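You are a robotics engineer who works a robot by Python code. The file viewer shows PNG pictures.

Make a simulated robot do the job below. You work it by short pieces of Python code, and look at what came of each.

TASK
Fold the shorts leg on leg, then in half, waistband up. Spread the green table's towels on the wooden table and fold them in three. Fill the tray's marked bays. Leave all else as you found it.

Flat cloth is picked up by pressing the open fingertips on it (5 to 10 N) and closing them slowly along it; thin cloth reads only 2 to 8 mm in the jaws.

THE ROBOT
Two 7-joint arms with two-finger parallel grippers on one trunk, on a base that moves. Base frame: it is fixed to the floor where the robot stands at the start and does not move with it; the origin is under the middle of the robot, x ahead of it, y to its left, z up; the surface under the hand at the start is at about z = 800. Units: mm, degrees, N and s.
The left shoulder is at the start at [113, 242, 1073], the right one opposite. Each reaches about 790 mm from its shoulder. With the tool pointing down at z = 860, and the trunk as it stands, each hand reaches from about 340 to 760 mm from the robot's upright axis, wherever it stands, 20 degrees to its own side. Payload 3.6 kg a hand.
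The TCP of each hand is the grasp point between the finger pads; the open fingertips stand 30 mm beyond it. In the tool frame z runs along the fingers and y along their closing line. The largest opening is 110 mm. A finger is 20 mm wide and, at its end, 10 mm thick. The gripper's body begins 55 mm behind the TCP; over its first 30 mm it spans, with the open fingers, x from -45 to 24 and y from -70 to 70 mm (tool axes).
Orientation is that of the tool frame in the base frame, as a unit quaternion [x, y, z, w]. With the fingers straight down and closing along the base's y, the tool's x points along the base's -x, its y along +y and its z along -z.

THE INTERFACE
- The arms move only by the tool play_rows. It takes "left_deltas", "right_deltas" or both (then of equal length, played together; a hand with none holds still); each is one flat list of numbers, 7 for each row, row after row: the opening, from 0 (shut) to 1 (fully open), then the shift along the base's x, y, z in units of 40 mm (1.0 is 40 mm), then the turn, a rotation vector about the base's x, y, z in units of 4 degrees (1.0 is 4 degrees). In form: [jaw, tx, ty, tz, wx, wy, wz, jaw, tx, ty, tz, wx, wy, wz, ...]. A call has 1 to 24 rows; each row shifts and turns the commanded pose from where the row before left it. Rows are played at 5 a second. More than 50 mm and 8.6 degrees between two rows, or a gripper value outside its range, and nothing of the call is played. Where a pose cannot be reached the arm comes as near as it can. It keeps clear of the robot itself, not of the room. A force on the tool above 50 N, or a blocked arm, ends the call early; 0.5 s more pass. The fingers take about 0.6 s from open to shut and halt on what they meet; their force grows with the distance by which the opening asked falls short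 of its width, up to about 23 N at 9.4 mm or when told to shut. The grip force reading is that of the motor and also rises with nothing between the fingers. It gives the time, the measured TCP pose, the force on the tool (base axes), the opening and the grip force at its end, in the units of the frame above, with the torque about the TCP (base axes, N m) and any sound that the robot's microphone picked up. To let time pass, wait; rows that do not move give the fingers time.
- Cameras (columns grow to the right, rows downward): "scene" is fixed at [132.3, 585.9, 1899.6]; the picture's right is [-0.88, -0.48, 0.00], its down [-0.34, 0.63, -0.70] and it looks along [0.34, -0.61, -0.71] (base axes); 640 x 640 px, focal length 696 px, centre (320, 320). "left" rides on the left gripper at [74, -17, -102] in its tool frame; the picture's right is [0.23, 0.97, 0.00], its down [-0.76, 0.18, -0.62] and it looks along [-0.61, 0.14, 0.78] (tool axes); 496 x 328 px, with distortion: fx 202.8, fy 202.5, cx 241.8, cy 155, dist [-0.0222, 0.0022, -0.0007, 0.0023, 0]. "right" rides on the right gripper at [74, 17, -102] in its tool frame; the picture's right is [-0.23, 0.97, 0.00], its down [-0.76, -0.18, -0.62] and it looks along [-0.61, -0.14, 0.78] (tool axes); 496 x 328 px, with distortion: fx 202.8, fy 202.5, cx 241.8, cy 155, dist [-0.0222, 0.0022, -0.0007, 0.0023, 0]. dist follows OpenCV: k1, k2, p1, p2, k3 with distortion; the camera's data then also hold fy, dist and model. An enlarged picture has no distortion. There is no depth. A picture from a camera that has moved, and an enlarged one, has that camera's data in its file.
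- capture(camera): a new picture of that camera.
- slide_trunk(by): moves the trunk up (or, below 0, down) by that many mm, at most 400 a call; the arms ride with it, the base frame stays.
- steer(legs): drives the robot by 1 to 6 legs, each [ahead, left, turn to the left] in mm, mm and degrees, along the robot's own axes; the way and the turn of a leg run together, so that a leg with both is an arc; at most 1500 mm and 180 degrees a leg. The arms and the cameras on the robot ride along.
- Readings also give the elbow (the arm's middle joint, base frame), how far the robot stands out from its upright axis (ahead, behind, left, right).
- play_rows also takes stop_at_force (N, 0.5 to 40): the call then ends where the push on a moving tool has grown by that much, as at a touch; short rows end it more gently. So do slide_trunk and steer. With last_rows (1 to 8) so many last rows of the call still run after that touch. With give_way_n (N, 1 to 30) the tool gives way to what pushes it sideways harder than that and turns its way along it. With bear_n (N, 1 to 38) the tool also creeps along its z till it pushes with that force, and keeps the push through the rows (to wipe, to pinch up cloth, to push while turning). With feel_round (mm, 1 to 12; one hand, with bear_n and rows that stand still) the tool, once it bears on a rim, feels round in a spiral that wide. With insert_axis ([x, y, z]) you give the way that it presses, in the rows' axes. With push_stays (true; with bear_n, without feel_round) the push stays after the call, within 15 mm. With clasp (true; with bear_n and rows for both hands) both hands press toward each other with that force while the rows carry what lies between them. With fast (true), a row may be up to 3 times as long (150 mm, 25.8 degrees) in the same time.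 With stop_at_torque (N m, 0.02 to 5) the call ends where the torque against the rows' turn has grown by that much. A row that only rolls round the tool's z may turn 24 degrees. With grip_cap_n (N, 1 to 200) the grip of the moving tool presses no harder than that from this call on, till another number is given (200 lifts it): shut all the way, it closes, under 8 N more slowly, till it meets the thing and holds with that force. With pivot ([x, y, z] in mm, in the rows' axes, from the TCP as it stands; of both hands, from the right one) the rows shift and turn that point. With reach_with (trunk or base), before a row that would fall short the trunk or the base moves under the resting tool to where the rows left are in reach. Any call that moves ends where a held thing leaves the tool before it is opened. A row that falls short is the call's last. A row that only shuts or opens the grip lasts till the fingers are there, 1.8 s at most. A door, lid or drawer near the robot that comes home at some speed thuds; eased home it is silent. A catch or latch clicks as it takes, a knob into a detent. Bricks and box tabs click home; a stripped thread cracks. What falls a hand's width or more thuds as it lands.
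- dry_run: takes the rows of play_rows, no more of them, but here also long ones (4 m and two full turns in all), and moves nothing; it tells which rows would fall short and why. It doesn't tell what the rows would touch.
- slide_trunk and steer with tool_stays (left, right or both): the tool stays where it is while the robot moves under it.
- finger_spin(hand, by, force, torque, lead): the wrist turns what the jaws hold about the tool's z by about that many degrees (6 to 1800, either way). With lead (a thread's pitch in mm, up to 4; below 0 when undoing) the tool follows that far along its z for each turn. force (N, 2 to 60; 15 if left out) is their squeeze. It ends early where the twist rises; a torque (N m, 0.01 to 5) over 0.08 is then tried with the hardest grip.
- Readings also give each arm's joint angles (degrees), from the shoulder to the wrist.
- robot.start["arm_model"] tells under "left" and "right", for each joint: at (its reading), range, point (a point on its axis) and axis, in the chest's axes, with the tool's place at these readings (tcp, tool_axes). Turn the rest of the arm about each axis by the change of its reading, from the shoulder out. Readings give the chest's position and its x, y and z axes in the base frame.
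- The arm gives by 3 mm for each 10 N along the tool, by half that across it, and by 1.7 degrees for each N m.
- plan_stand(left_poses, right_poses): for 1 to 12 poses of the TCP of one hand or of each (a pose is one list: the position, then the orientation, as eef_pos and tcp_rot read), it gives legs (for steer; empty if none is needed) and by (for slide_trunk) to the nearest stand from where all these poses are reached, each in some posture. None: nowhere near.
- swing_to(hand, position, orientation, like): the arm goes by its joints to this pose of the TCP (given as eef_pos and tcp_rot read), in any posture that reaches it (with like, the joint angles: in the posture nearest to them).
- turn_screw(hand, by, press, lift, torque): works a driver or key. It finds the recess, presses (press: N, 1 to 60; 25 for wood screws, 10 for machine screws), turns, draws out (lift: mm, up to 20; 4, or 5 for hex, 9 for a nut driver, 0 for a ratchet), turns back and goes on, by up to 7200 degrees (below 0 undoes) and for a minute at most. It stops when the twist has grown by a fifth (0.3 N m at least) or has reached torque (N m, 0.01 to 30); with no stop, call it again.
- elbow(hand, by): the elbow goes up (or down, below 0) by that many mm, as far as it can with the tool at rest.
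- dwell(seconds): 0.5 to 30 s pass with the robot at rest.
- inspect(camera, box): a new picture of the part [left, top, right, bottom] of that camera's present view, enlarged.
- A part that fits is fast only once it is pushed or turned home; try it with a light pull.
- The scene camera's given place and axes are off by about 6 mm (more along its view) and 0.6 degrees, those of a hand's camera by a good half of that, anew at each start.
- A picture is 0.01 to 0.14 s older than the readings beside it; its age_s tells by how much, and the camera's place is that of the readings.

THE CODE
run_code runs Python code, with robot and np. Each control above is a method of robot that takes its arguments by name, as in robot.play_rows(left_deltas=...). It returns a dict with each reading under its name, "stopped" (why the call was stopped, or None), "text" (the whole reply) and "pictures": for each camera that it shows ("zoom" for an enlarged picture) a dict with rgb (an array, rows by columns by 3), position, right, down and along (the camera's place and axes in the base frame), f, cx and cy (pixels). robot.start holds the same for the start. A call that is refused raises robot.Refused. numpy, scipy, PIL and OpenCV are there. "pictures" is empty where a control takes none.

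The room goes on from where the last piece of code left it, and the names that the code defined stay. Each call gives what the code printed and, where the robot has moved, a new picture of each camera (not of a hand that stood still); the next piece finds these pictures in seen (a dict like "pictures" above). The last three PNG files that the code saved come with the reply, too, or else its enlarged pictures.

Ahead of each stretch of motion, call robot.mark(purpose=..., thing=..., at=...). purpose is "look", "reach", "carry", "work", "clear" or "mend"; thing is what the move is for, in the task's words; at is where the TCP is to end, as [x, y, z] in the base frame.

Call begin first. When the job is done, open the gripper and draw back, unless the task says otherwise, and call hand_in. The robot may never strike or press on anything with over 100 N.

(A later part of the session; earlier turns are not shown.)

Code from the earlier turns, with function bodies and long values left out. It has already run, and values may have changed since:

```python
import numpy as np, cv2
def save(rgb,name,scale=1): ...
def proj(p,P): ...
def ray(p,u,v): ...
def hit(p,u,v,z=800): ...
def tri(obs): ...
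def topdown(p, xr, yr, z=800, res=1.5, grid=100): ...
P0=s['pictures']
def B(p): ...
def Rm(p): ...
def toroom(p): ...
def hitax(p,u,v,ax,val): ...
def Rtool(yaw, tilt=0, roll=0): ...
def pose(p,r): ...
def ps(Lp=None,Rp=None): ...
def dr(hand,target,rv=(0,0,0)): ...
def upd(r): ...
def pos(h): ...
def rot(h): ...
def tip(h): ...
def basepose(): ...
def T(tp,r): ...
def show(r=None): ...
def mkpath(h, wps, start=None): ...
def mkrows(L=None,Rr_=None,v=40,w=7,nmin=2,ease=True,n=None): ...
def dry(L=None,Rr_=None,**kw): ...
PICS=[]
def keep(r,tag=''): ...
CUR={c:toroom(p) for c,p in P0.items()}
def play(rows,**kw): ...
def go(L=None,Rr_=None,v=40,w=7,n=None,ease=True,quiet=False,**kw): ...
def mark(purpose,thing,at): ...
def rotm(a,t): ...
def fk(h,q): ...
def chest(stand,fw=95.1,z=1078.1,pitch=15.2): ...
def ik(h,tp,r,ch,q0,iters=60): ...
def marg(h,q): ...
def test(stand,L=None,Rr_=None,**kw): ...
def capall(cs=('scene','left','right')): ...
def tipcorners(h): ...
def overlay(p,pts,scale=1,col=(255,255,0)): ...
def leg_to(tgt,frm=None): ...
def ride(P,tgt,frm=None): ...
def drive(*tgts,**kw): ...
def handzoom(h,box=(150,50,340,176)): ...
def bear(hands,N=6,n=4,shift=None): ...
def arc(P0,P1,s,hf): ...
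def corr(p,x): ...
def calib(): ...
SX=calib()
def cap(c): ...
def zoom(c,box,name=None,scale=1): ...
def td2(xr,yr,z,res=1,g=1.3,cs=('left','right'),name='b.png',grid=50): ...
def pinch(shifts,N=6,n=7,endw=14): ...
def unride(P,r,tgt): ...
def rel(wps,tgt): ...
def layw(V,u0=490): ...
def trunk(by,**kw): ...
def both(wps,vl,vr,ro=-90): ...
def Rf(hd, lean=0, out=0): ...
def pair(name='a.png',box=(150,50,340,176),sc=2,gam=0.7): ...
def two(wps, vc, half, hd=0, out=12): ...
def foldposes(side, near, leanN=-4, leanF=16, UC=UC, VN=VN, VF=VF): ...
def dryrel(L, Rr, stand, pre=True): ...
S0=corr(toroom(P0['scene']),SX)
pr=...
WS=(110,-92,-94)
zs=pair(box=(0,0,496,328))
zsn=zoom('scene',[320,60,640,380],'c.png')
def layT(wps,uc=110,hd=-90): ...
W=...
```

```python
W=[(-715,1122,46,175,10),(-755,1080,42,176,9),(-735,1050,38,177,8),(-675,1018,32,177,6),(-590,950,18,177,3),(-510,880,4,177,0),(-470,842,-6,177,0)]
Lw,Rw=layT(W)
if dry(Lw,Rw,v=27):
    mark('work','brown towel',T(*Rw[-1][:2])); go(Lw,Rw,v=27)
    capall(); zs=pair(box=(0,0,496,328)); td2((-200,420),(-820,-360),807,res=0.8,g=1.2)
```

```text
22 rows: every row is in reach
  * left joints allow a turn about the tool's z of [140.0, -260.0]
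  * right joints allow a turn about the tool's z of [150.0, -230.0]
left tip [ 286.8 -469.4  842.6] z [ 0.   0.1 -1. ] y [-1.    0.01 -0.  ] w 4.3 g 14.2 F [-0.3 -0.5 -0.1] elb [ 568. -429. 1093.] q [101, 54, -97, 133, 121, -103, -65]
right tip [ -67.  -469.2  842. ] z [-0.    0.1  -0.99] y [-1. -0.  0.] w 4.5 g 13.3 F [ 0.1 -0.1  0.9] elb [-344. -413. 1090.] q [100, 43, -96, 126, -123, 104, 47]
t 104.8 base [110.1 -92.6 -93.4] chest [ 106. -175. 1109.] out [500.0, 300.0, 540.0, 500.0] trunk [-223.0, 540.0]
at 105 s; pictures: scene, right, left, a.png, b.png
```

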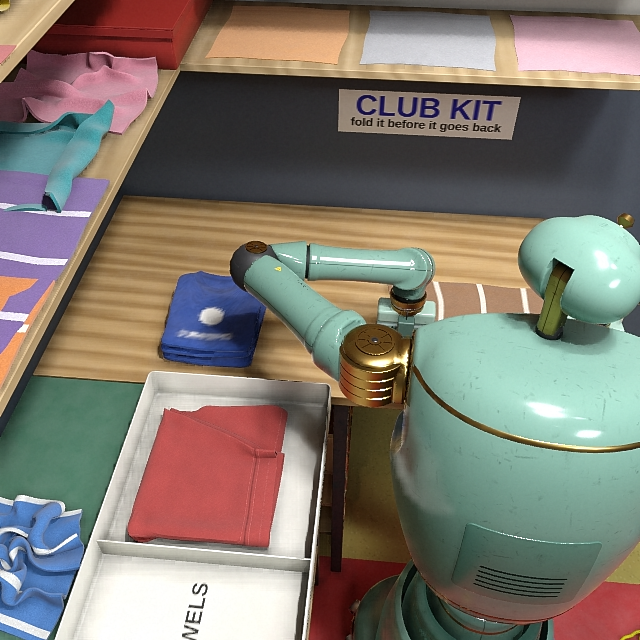

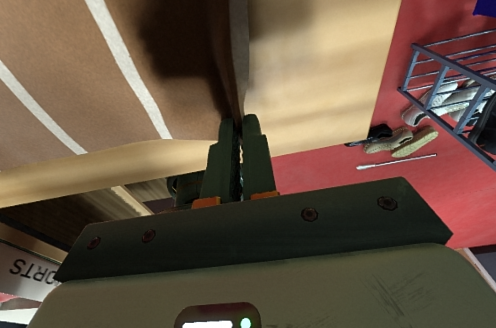

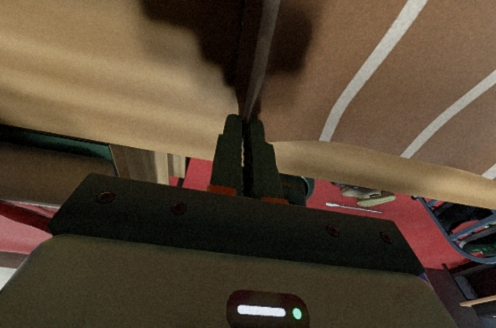

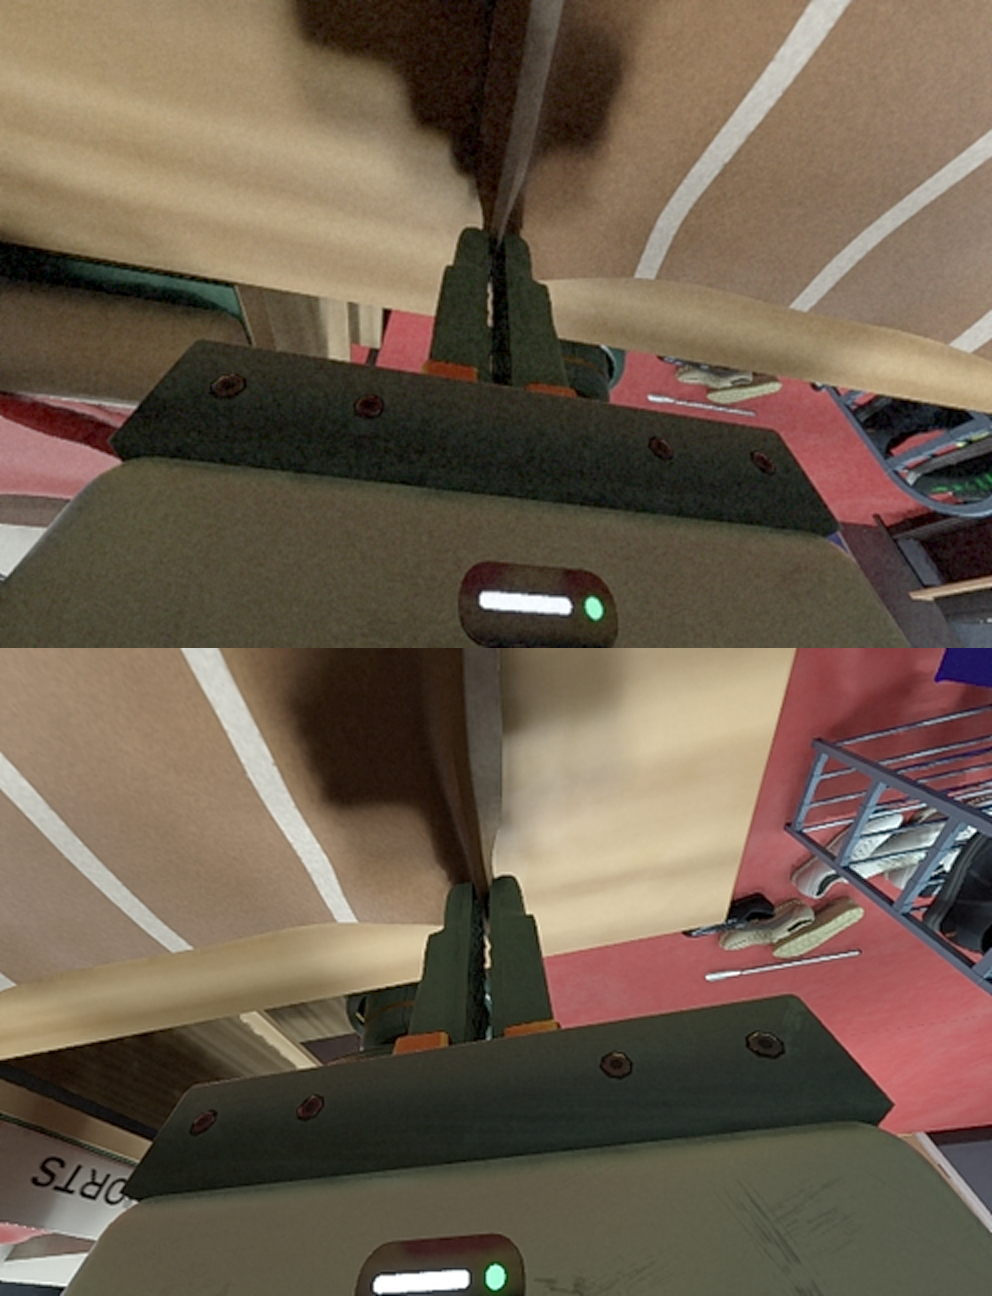

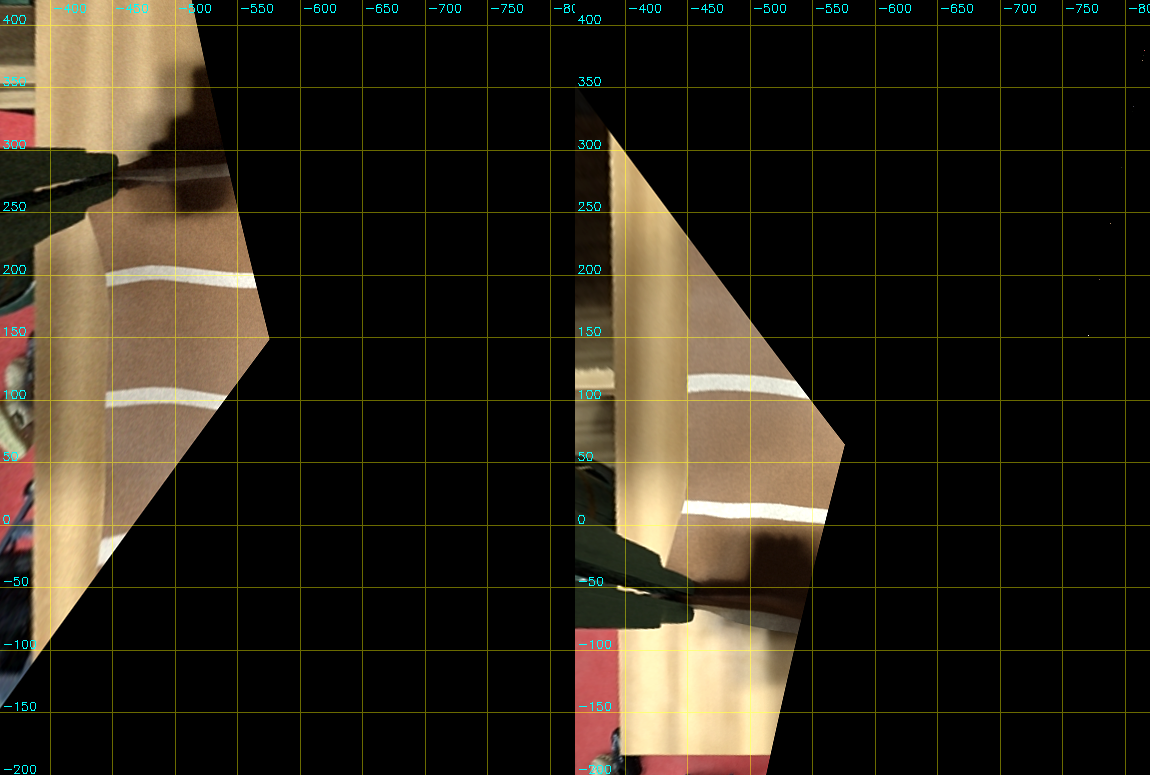

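```python
uc=110
def w2(V,z,ln,hf,j,uc=110): return ([uc+hf,V,z],Rf(-90,ln,0),j),([uc-hf,V,z],Rf(-90,ln,0),j)
a=[w2(-465,817,-6,178,0)]
mark('work','brown towel',T(*a[-1][1][:2])); go([x[0] for x in a],[x[1] for x in a],v=15,quiet=True)
a=[w2(-465,817,-6,196,42),w2(-475,850,0,200,42),w2(-510,900,14,190,40)]
mark('clear','brown towel',T(*a[-1][1][:2])); go([x[0] for x in a],[x[1] for x in a],v=16,w=5)
capall(); zs=pair(box=(0,0,496,328)); td2((-200,420),(-820,-360),807,res=0.8,g=1.2)
```

```text
* left joints allow a turn about the tool's z of [120.0, -240.0]
  * right joints allow a turn about the tool's z of [150.0, -240.0]
left tip [ 300.3 -509.2  900.1] z [ 0.   -0.25 -0.97] y [-1.   -0.01 -0.  ] w 39.5 g 0.0 F [-0.2  0.1 -0.1] elb [ 585. -411. 1119.] q [108, 58, -93, 142, 112, -107, -58]
right tip [ -80.5 -509.6  900.6] z [ 0.01 -0.24 -0.97] y [-1.   -0.   -0.01] w 41.8 g 0.1 F [ 0.1 -0.  -0.8] elb [-364. -394. 1122.] q [108, 49, -93, 135, -134, 104, 51]
t 108.3 base [110.1 -92.6 -93.4] chest [ 107. -175. 1109.] out [490.0, 300.0, 550.0, 520.0] trunk [-223.0, 540.0]
at 108 s; pictures: scene, right, left, a.png, b.png
```

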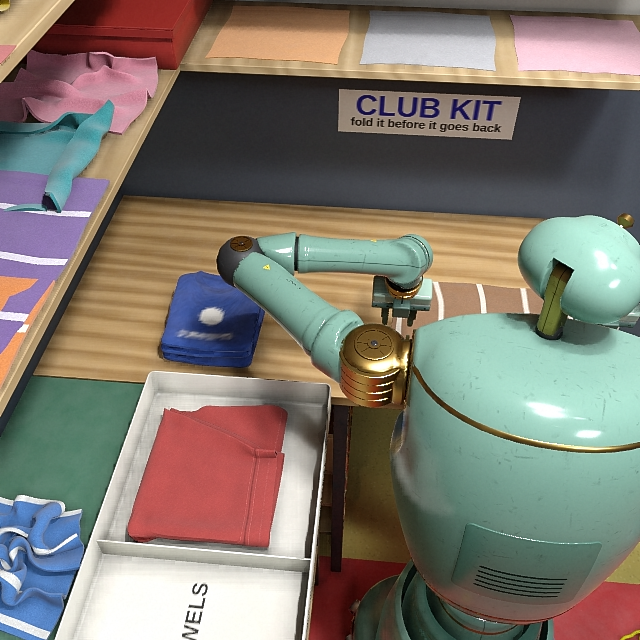

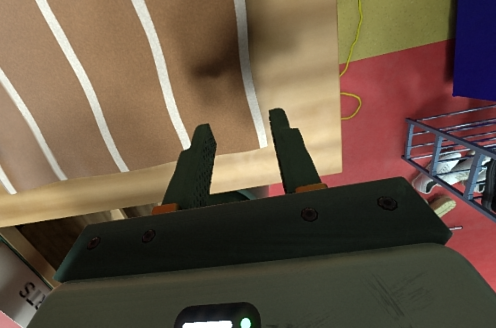

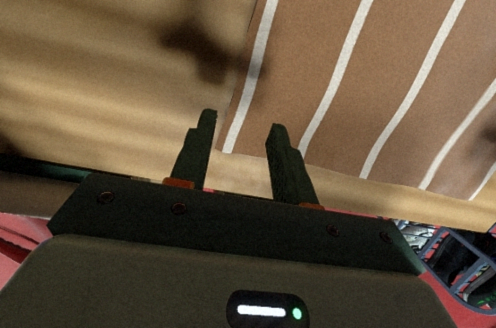

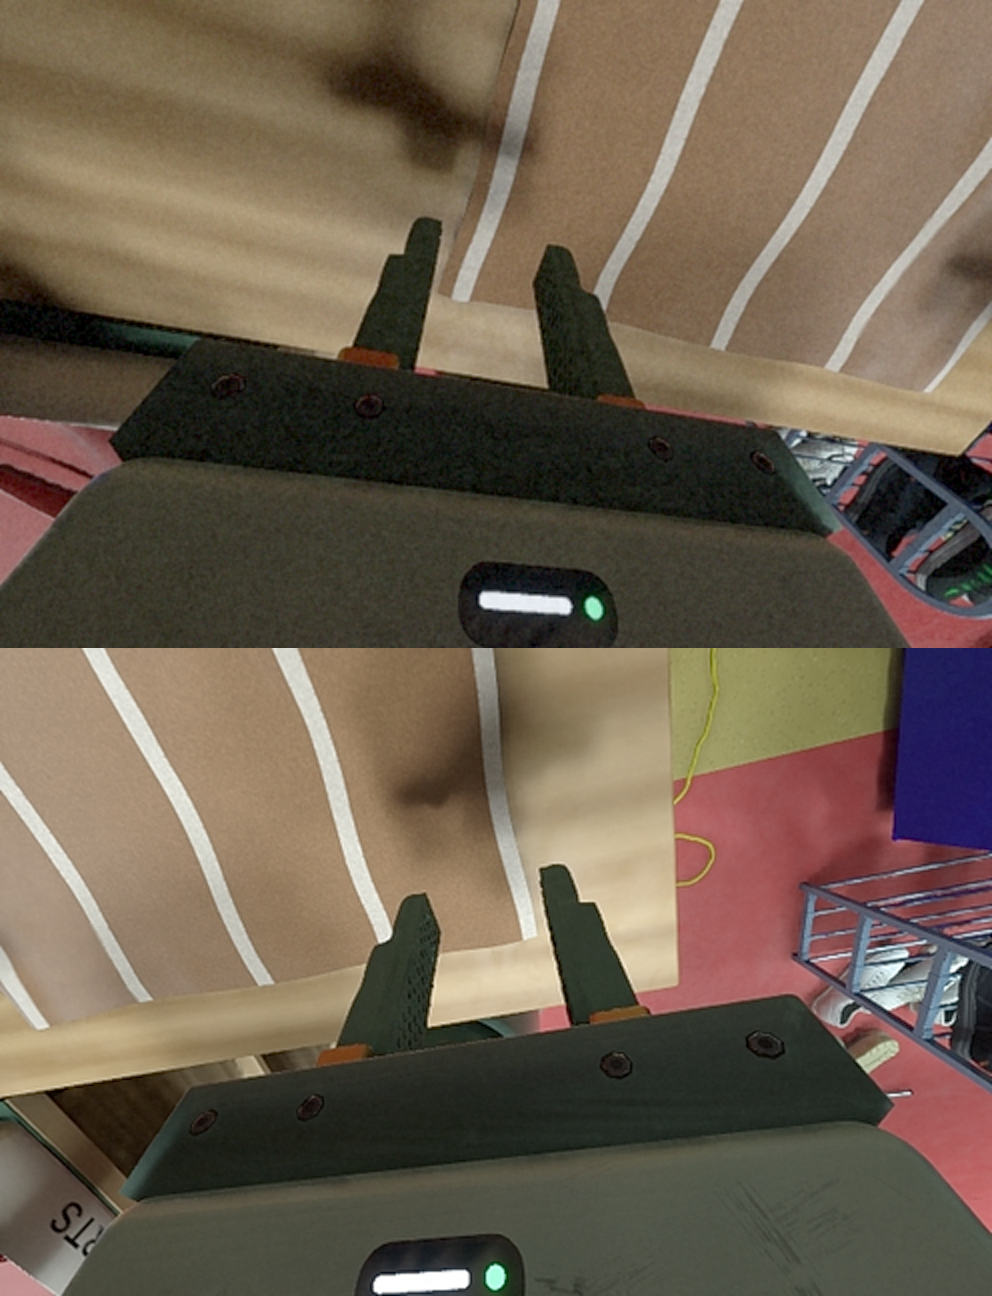

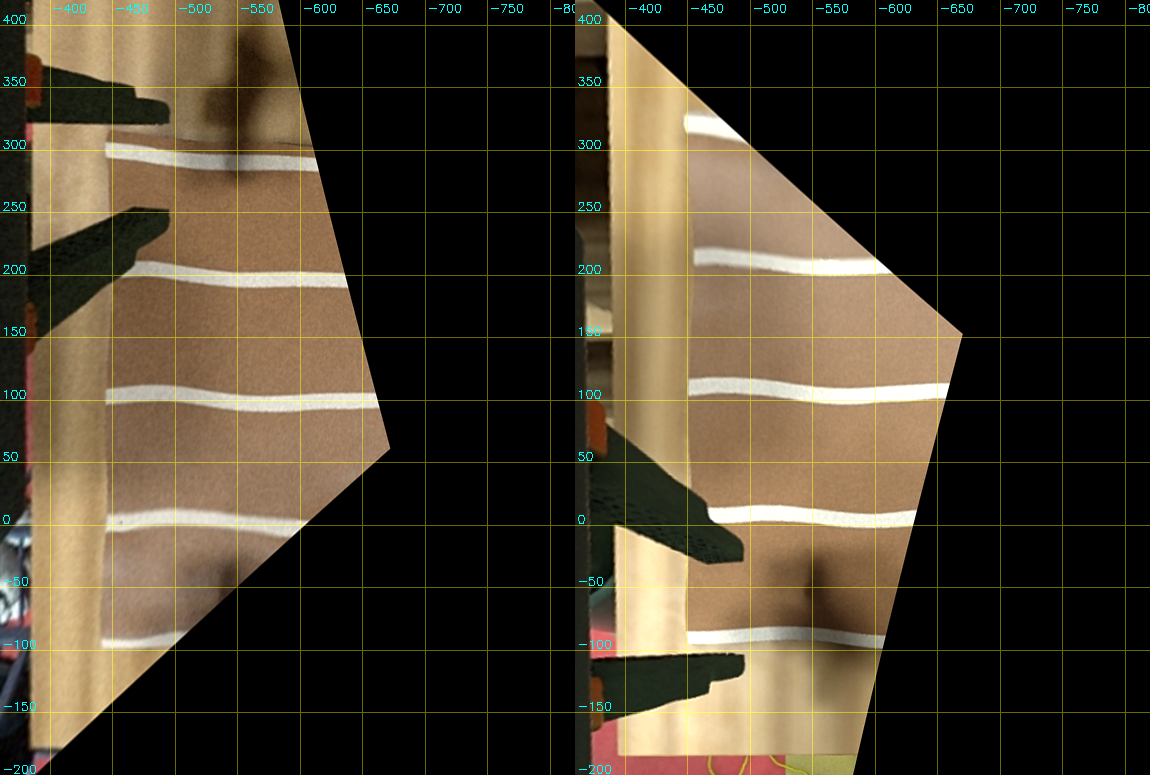

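```python
zsn=zoom('scene',[390,240,550,400]); 
for uv in[(436,282),(480,285),(523,288)]: print(hit(CUR['scene'],*uv,806).round())
Lw=[([120,-490,905],Rf(-90,4,0),38),([-72,-470,860],Rf(-90,-4,0),38)]
Rw=[([-95,-640,915],Rf(-90,14,0),38),([-76,-706,870],Rf(-90,14,0),38)]
if dry(Lw,Rw,v=40):
    mark('reach','brown towel',T(*Rw[-1][:2])); go(Lw,Rw,v=40)
    capall(); zs=pair(box=(60,0,440,250)); td2((-200,250),(-820,-380),806,res=0.6,g=1.2)
```

```text
[ 207. -752.  806.]
[ 105. -752.  806.]
[   6. -752.  806.]
12 rows: every row is in reach
  * left joints allow a turn about the tool's z of [150.0, -240.0]
  * right joints allow a turn about the tool's z of [160.0, -200.0]
left tip [ -72.8 -470.7  859.8] z [ 0.    0.07 -1.  ] y [-1.  0. -0.] w 39.5 g 0.0 F [ 0.1 -0.  -0.2] elb [ 215. -493. 1101.] q [103, -16, -94, 78, 127, -103, -51]
right tip [ -76.4 -706.   869.6] z [ 0.   -0.24 -0.97] y [-1. -0. -0.] w 38.7 g 0.1 F [-0.   0.2 -0.3] elb [-286. -454. 1102.] q [103, 31, -94, 86, -129, 93, 26]
t 111.1 base [110.1 -92.6 -93.4] chest [ 106. -175. 1109.] out [680.0, 300.0, 310.0, 440.0] trunk [-223.0, 540.0]
at 111 s; pictures: scene, right, left, a.png, b.png
```

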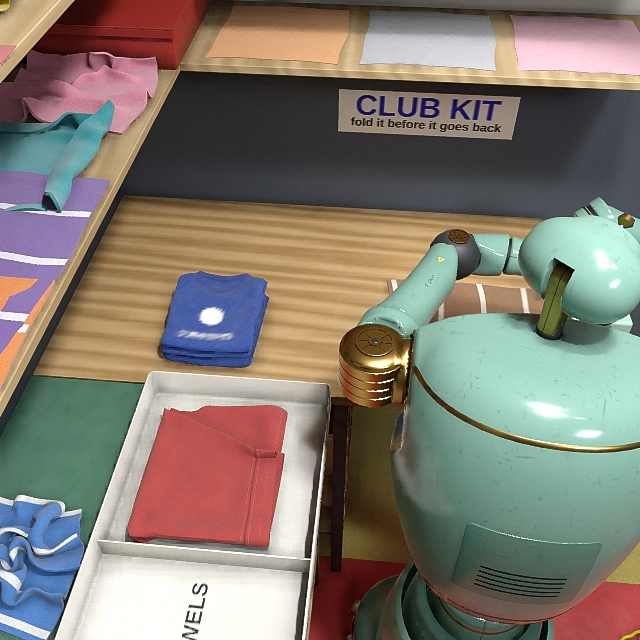

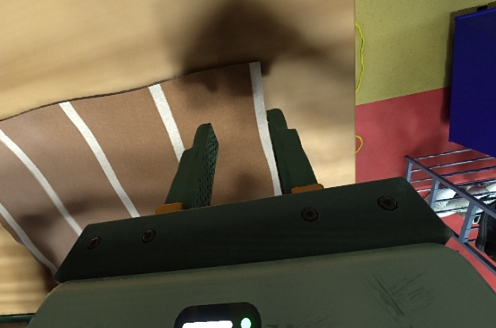

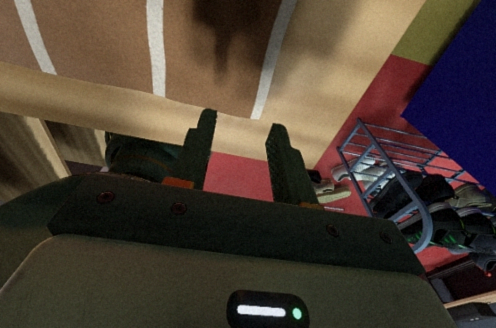

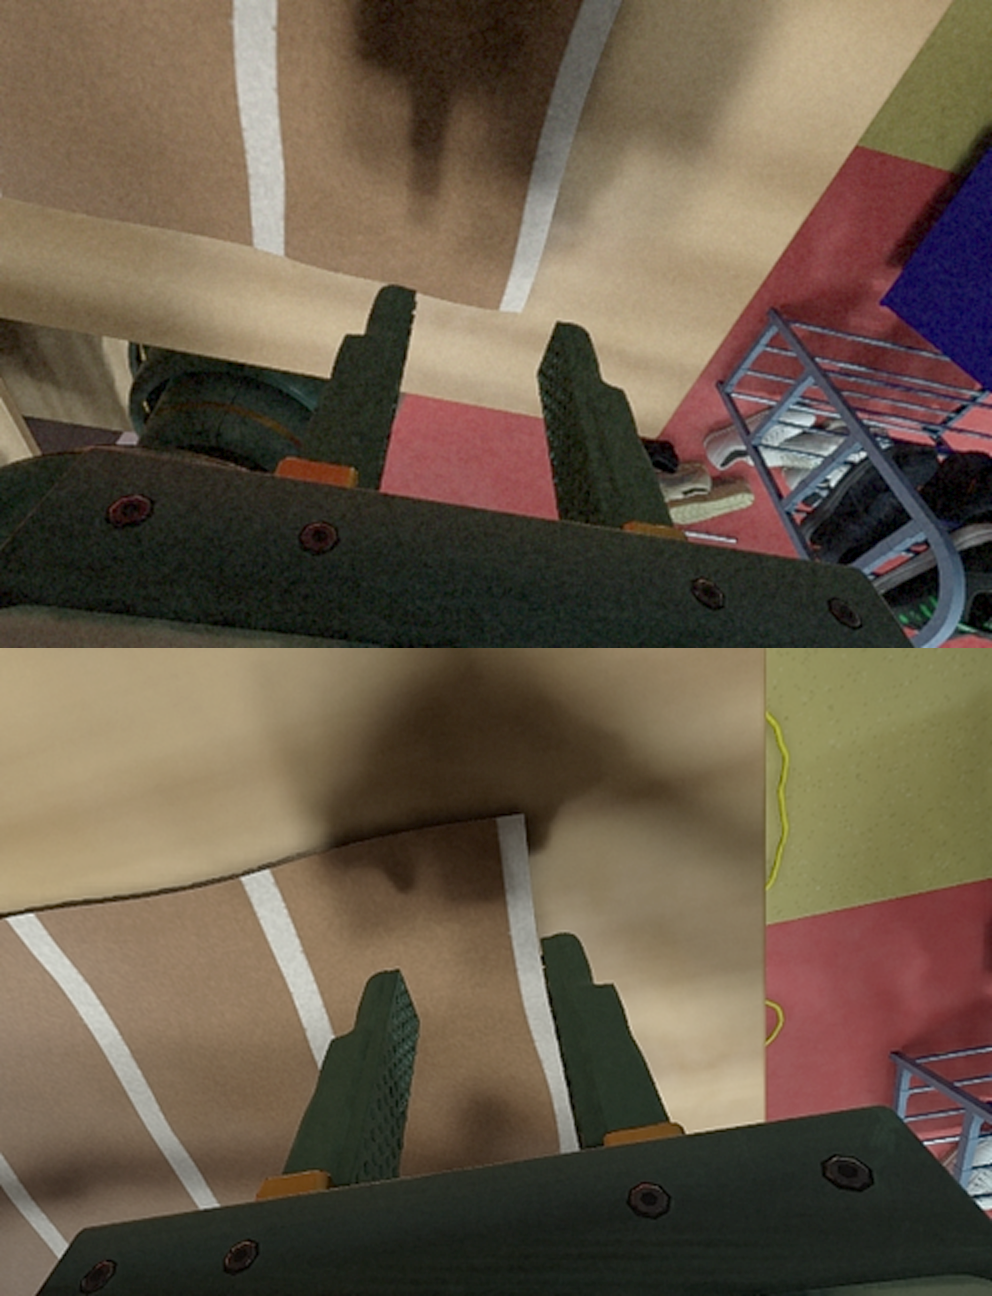

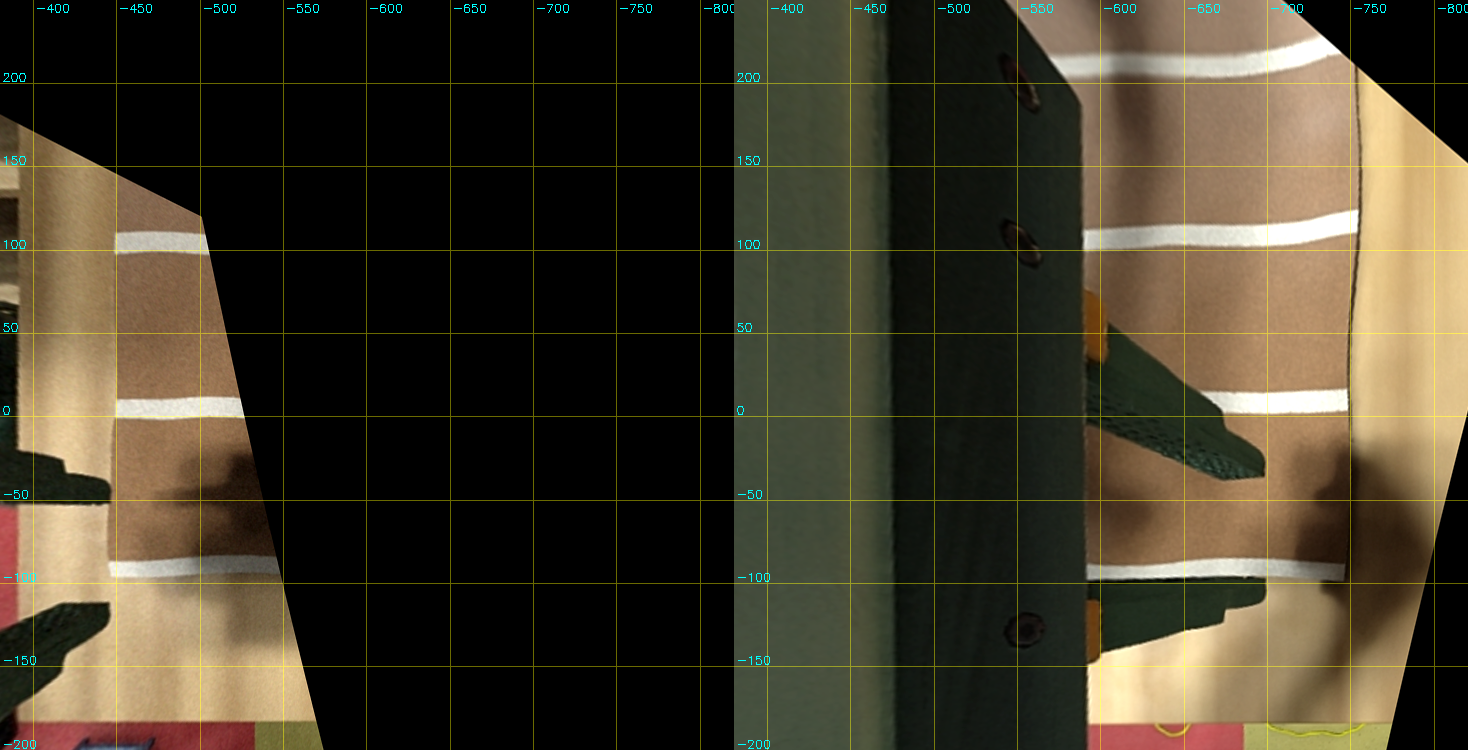

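```python
VN,VF=-467,-726
Lw=[([-80,VN,825],Rf(-90,-3,2),36),([-80,VN,809],Rf(-90,-3,2),36)]
Rw=[([-81,VF,828],Rf(-90,14,2),36),([-81,VF,812],Rf(-90,14,2),36)]
def foldpath(u0,u1,lN,lF,VN,VF,z1=818,hf=0.68,o0=2,o1=0):
    w=abs(u1-u0)/2; sg=np.sign(u1-u0); N=[];F=[]
    for s_,h in[(0.05,0.17),(0.22,0.5),(0.5,hf),(0.78,0.46),(0.96,0.14),(1,0)]:
        z=808+(z1-808)*s_+h*w; u=u0+(u1-u0)*s_; o=o0+(o1-o0)*s_
        N.append(([u,VN,z],Rf(-90,lN,o),0)); F.append(([u,VF,z+2],Rf(-90,lF,o),0))
    return N,F
N,F=foldpath(-66,128,-3,16,VN,VF)
if dry(Lw+N+[([170,VN,818],None,20)],Rw+F+[([170,VF,820],Rf(-90,18,6),20)],v=25):
    mark('reach','brown towel',T(*Rw[-1][:2])); go(Lw,Rw,v=25,quiet=True)
    r=bear(['left','right'],6,3); show(r)
    mark('work','brown towel',pos('right')+[14,0,0])
    r=pinch({'left':[14,0,0],'right':[14,0,0]},N=6,n=5,endw=14); show(r)
    zs=pair(box=(150,50,340,176))
```

```text
17 rows: every row is in reach
  * left_mean force [-0.19, -0.57, 0.41]
  * right_mean force [-0.09, 0.67, 3.12]
  * left joints allow a turn about the tool's z of [130.0, -230.0]
  * right joints allow a turn about the tool's z of [160.0, -200.0]
left tip [ -79.6 -466.8  804.3] z [ 0.03  0.05 -1.  ] y [-1.   -0.   -0.03] w 36.5 g 0.0 F [-0.8 -0.9  2.7] elb [ 200. -482. 1067.] q [96, -19, -99, 73, 120, -100, -53]
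right tip [ -80.5 -725.9  810.7] z [ 0.03 -0.24 -0.97] y [-1.   -0.01 -0.03] w 35.7 g 0.3 F [0.2 0.9 5. ] elb [-275. -457. 1066.] q [96, 28, -93, 78, -129, 85, 24]
t 113.4 base [110.1 -92.6 -93.4] chest [ 106. -174. 1110.] out [700.0, 300.0, 310.0, 430.0] trunk [-223.0, 540.0]
  * left joints allow a turn about the tool's z of [130.0, -240.0]
  * right joints allow a turn about the tool's z of [160.0, -200.0]
left tip [ -66.  -466.1  804.1] z [ 0.03  0.04 -1.  ] y [-1.    0.   -0.03] w 4.6 g 22.5 F [-2.   0.2  5.7] elb [ 213. -490. 1068.] q [97, -16, -99, 78, 119, -100, -51]
right tip [ -66.1 -726.4  811.5] z [ 0.03 -0.24 -0.97] y [-1.   -0.01 -0.03] w 5.4 g 14.0 F [0.1 1.8 7.8] elb [-265. -461. 1066.] q [96, 26, -93, 77, -130, 85, 25]
t 115.1 base [110.1 -92.6 -93.4] chest [ 106. -173. 1110.] out [700.0, 300.0, 310.0, 420.0] trunk [-223.0, 540.0]
at 115 s; pictures: scene, right, left, a.png
```

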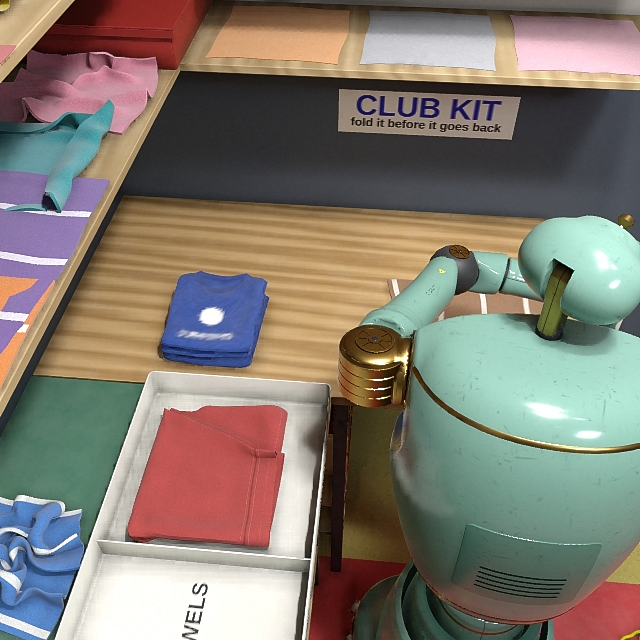

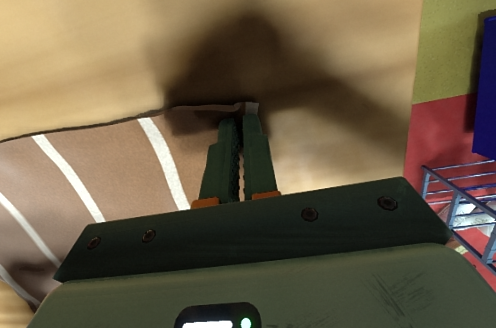

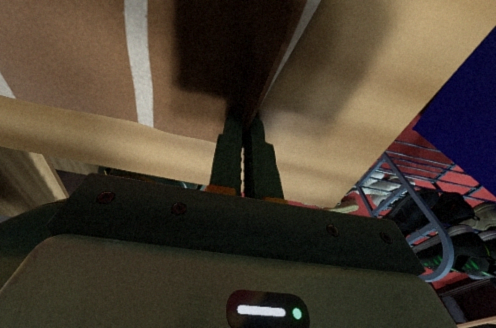

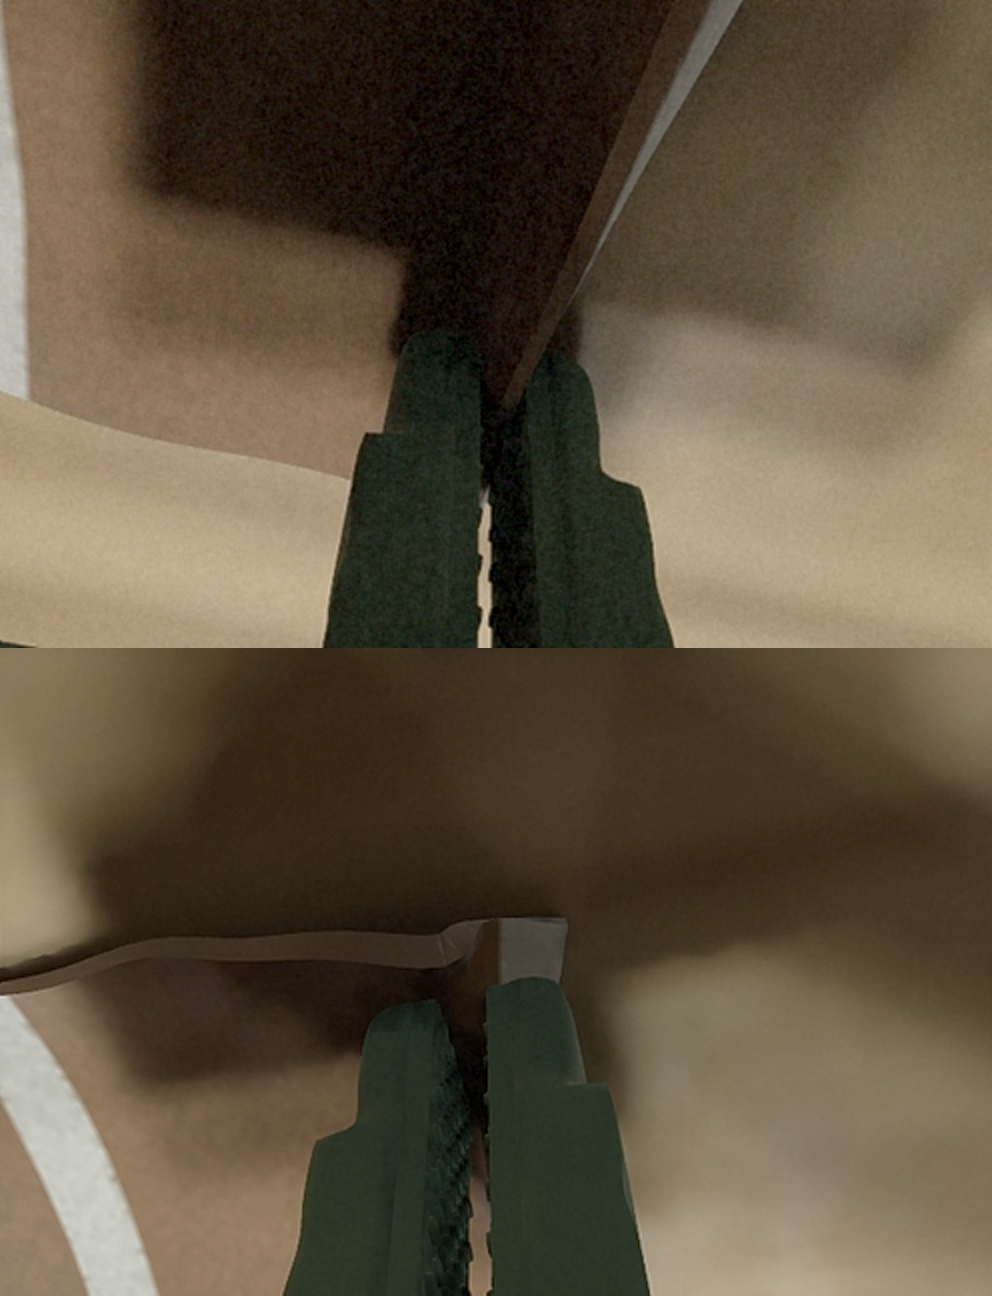

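```python
def foldpath(u0,u1,lN,lF,VN,VF,zN,zF,dz=12,hf=0.68,o0=2,o1=0,VN1=None,VF1=None,uF0=None,uF1=None):
    N=[];F=[]
    uF0=u0 if uF0 is None else uF0; uF1=u1 if uF1 is None else uF1; VN1=VN if VN1 is None else VN1; VF1=VF if VF1 is None else VF1
    for s_,h in[(0.05,0.17),(0.22,0.5),(0.5,hf),(0.78,0.46),(0.96,0.14),(1,0)]:
        w=abs(u1-u0)/2; z=dz*s_+h*w; o=o0+(o1-o0)*s_
        N.append(([u0+(u1-u0)*s_,VN+(VN1-VN)*s_,zN+z],Rf(-90,lN,o),0)); F.append(([uF0+(uF1-uF0)*s_,VF+(VF1-VF)*s_,zF+z],Rf(-90,lF,o),0))
    return N,F
N,F=foldpath(-66,128,-3,16,VN,VF,805,812,VF1=-728)
mark('work','brown towel',T(*F[-1][:2])); go(N,F,v=24,quiet=True)
zs=pair('a.png',box=(100,0,400,196))
mark('clear','brown towel',T([175,-728,850],rot('right')))
go([([140,VN,817],None,26),([172,VN,817],None,26),([186,VN,850],None,30)],[([140,-728,824],None,26),([172,-728,824],Rf(-90,19,6),26),([182,-728,857],Rf(-90,22,10),30)],v=14)
capall(); zs=pair('c.png',box=(100,0,496,262))
```

```text
* left joints allow a turn about the tool's z of [160.0, -260.0]
  * right joints allow a turn about the tool's z of [140.0, -220.0]
left tip [ 185.7 -466.7  849.8] z [ 0.    0.06 -1.  ] y [-1. -0. -0.] w 29.0 g 0.1 F [-0.1 -0.1 -0.2] elb [ 472. -496. 1105.] q [104, 32, -98, 128, 120, -100, -50]
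right tip [ 182.1 -728.1  855.9] z [ 0.17 -0.37 -0.92] y [-0.99 -0.06 -0.15] w 28.6 g 0.0 F [ 0.3 -0.  -1.4] elb [ -97. -489. 1073.] q [97, -5, -90, 61, -134, 82, 40]
t 120.4 base [110.1 -92.6 -93.4] chest [ 106. -175. 1109.] out [670.0, 300.0, 440.0, 300.0] trunk [-223.0, 540.0]
at 120 s; pictures: scene, right, left, a.png, c.png
```

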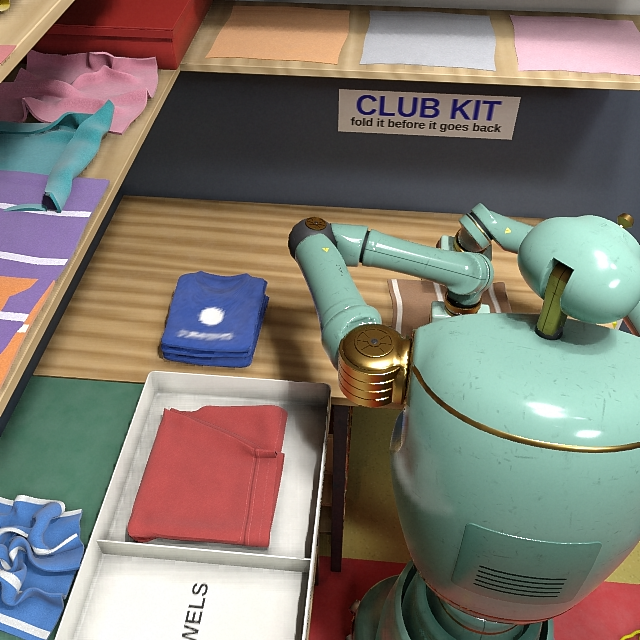

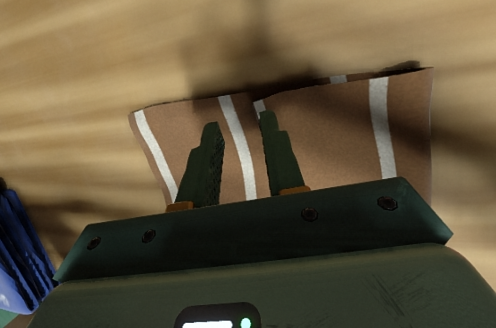

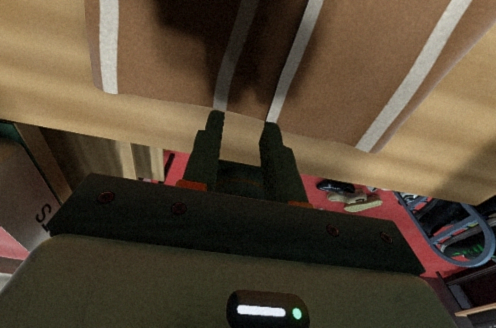

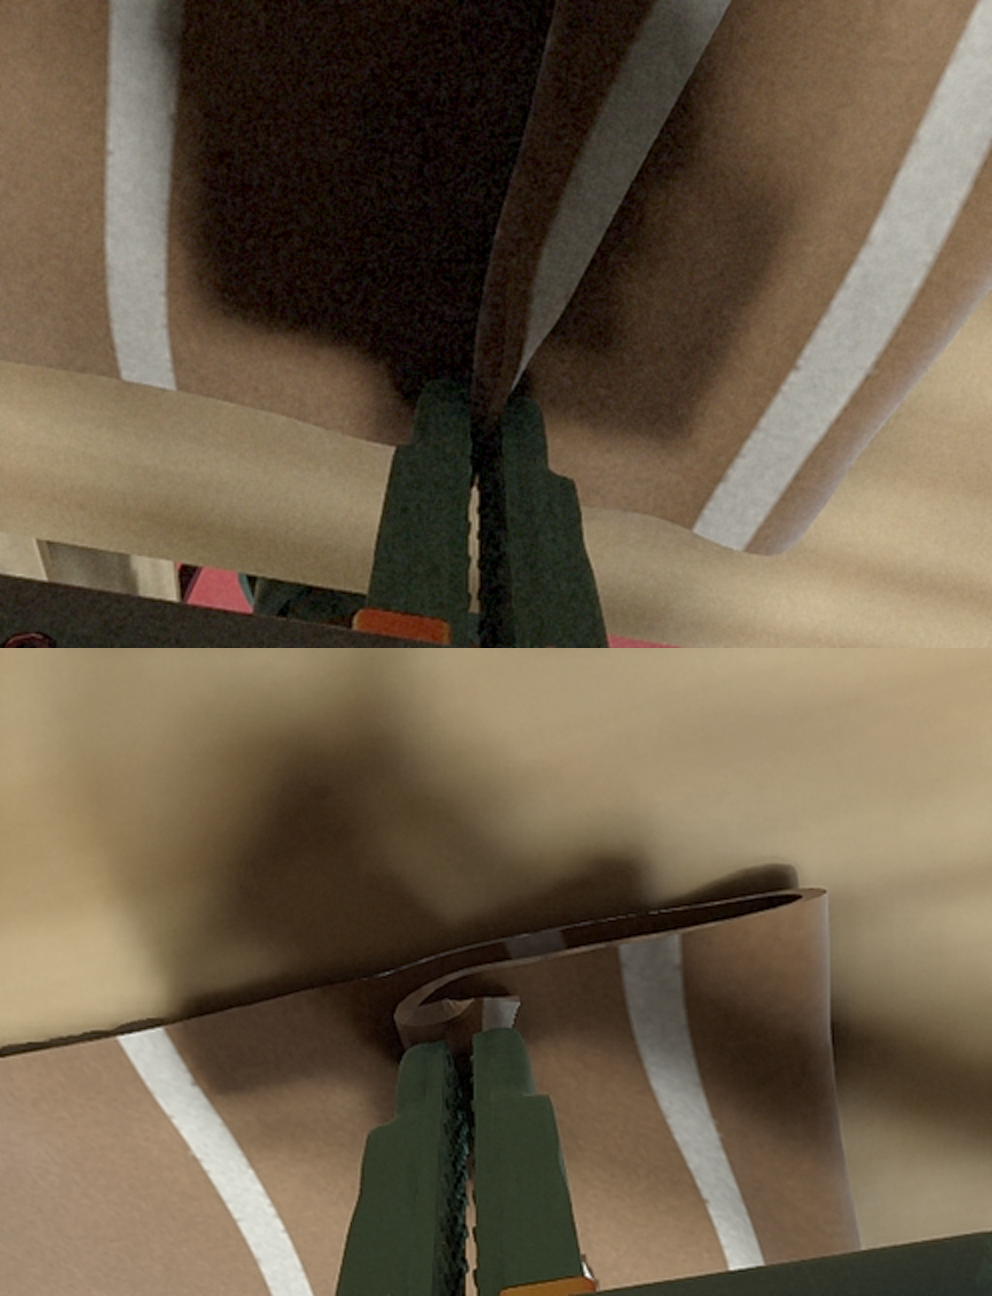

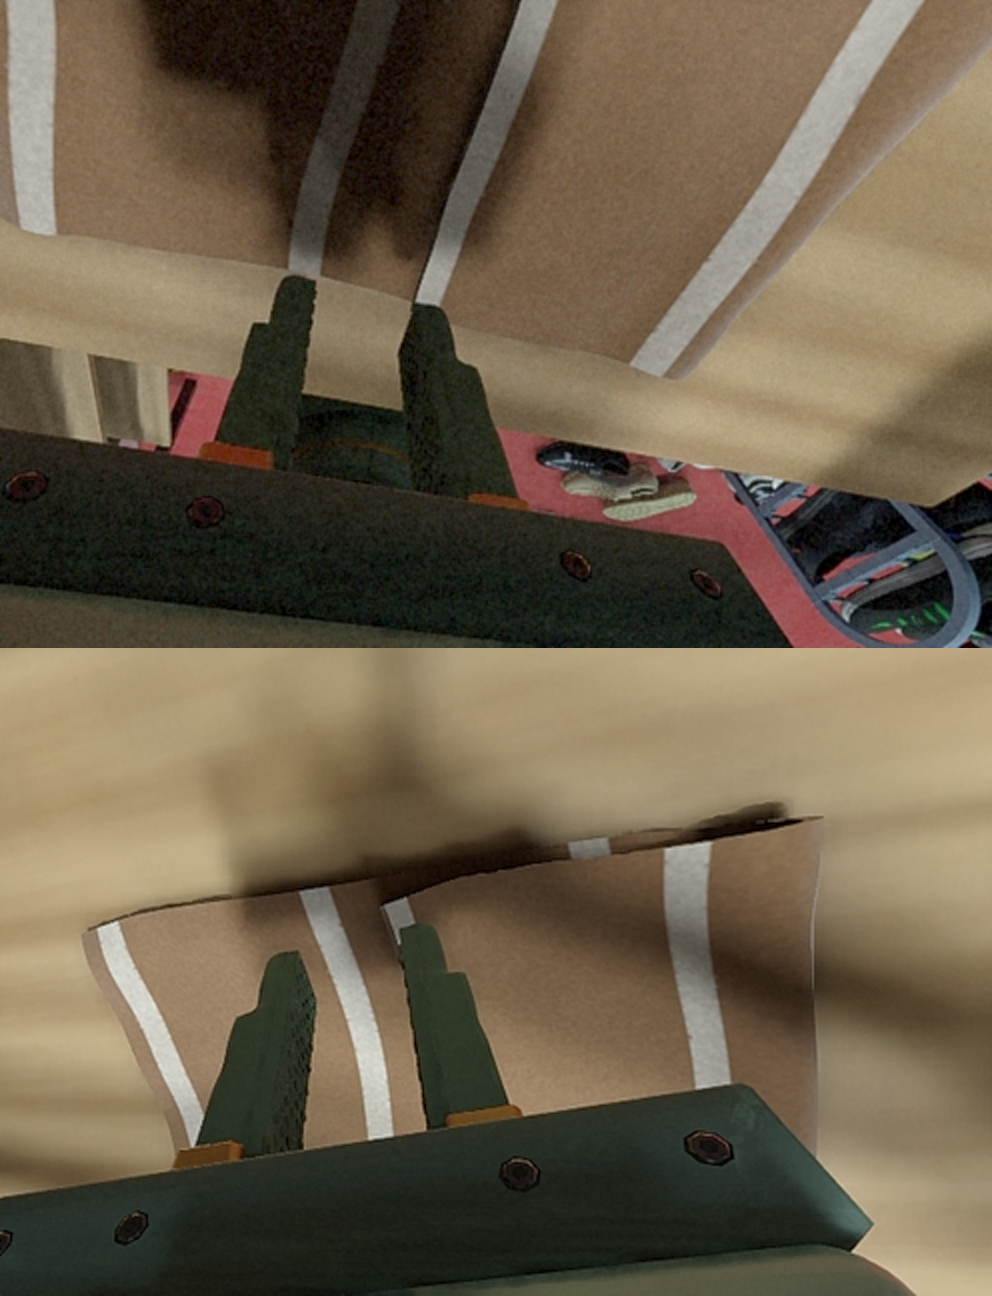

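```python
td2((-30,380),(-820,-400),809,res=0.6,g=1.2)
for nm,z,uv,h in[('A near',zs[0],(415,303),810),('fold near',zs[0],(685,375),815),('A far',zs[1],(382,906-648),811),('fold far',zs[1],(823,818-648),815),('B far',zs[1],(82,936-648),807)]:
    print(nm,hit(z,uv[0]/2,uv[1]/2,h).round())
print('B far scene',hit(CUR['scene'],388.5,280,806).round(),'B near',hit(CUR['left'],92,92,806).round())
for st_ in[(110,-100,-80),(115,-105,-78)]:
    print(ride(tip('left'),st_).round(),ride(tip('right'),st_).round())
    N,F=foldpath(284,76,-3,22,VN,-728,805,812,dz=16,o0=-2,VF1=-726)
    print(dryrel([([298,VN,809],Rf(-90,-3,-2))]+N+[([30,VN,822],Rf(-90,-3,0))],[([300,-728,812],Rf(-90,22,-2))]+F+[([30,-726,828],Rf(-90,16,0))],st_))
```

```text
A near [ 158. -450.  810.]
fold near [  35. -446.  815.]
A far [ 181. -741.  811.]
fold far [  43. -748.  815.]
B far [ 327. -747.  807.]
B far scene [ 319. -747.  806.] B near [ 320. -440.  806.]
[ 270. -446.  850.] [ 327. -701.  856.]
every row is in reach
[ 287. -446.  850.] [ 353. -699.  856.]
every row is in reach
at 120 s; pictures: scene, b.png
```

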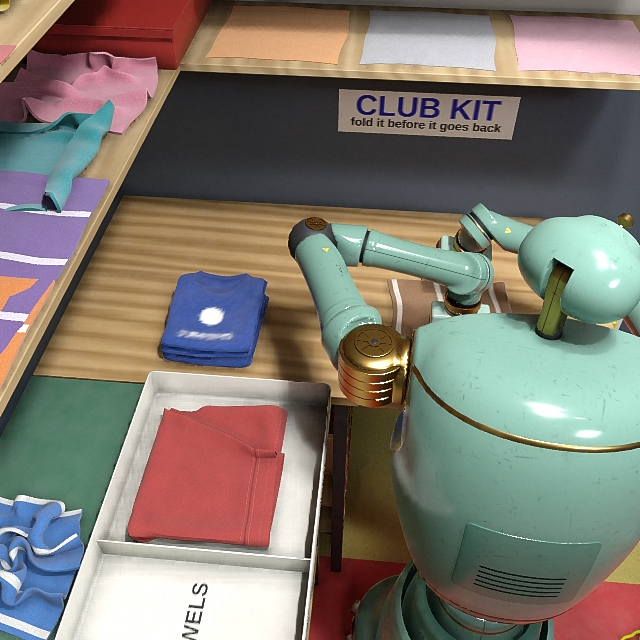

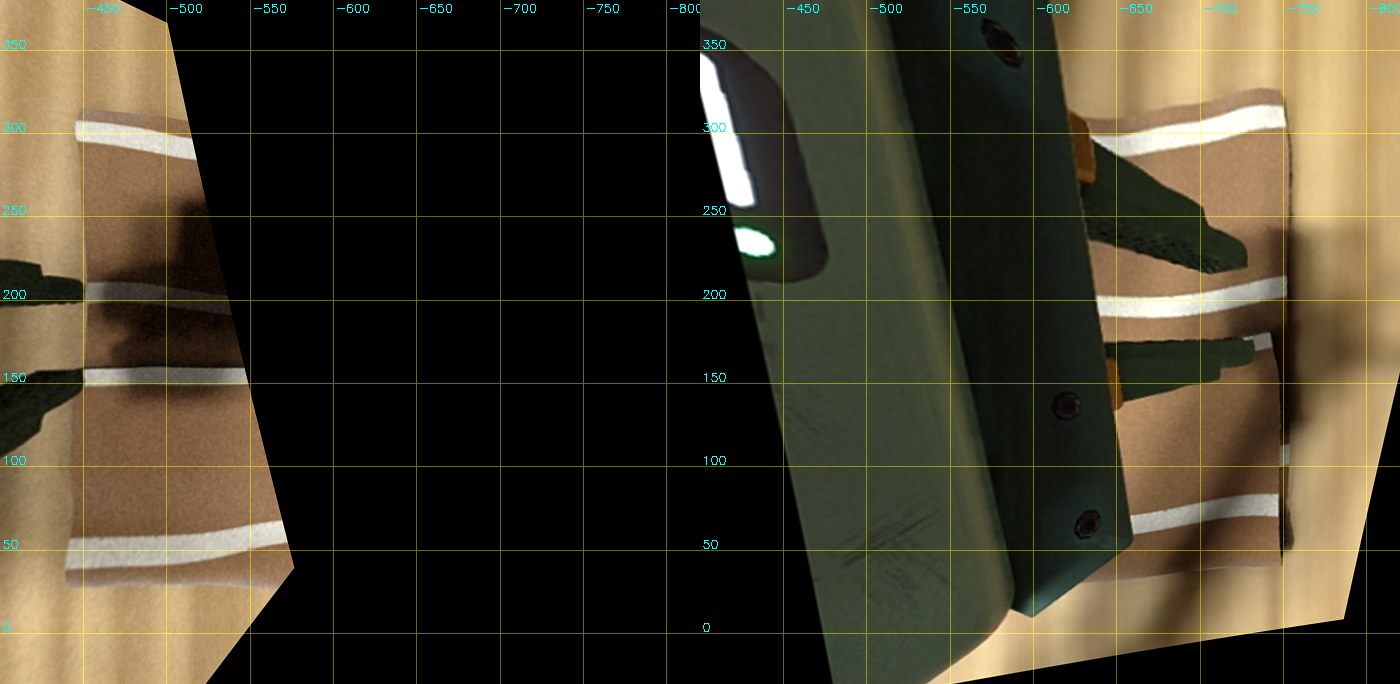

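```python
WS2=(112,-103,-79)
mark('reach','brown towel',ride(pos('right'),WS2))
drive(WS2)
Lw=[([298,-464,830],Rf(-90,-3,-2),36)];Rw=[([304,-726,836],Rf(-90,22,-2),36)]
if dry(Lw,Rw,v=25):
    go(Lw,Rw,v=25)
    capall(); zs=pair(box=(100,20,400,216)); td2((150,400),(-800,-400),806,res=0.6,g=1.2)
```

```text
left tip [ 278.8 -446.3  849.7] z [-0.01  0.06 -1.  ] y [-0.97 -0.25 -0.  ] w 29.0 g 0.1 F [-0.1  0.1  0. ] elb [ 563. -402. 1105.] q [104, 32, -98, 128, 120, -100, -50]
right tip [ 341.2 -700.8  855.5] z [ 0.25 -0.31 -0.92] y [-0.94 -0.31 -0.15] w 28.6 g 0.0 F [ 1.   0.5 -1.4] elb [  12. -537. 1073.] q [97, -5, -90, 60, -134, 82, 40]
t 121.9 base [ 113.  -102.7  -78.8] chest [ 129. -184. 1109.] out [670.0, 320.0, 450.0, 300.0] trunk [-223.0, 541.0]
6 rows: every row is in reach
  * left joints allow a turn about the tool's z of [130.0, -270.0]
  * right joints allow a turn about the tool's z of [130.0, -220.0]
left tip [ 297.6 -463.8  830.3] z [-0.04  0.05 -1.  ] y [-1.   -0.    0.04] w 35.8 g 0.0 F [-0.1  0.1 -0.3] elb [ 579. -387. 1078.] q [98, 36, -96, 125, 116, -101, -71]
right tip [ 303.  -725.9  836.1] z [-0.04 -0.37 -0.93] y [-1.    0.01  0.04] w 34.6 g 0.1 F [ 0.5 -0.4 -0.4] elb [  54. -517. 1079.] q [99, -14, -98, 44, -138, 93, 47]
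t 123.6 base [ 113.  -102.7  -78.9] chest [ 129. -184. 1109.] out [680.0, 320.0, 460.0, 310.0] trunk [-223.0, 541.0]
at 124 s; pictures: scene, right, left, a.png, b.png
```

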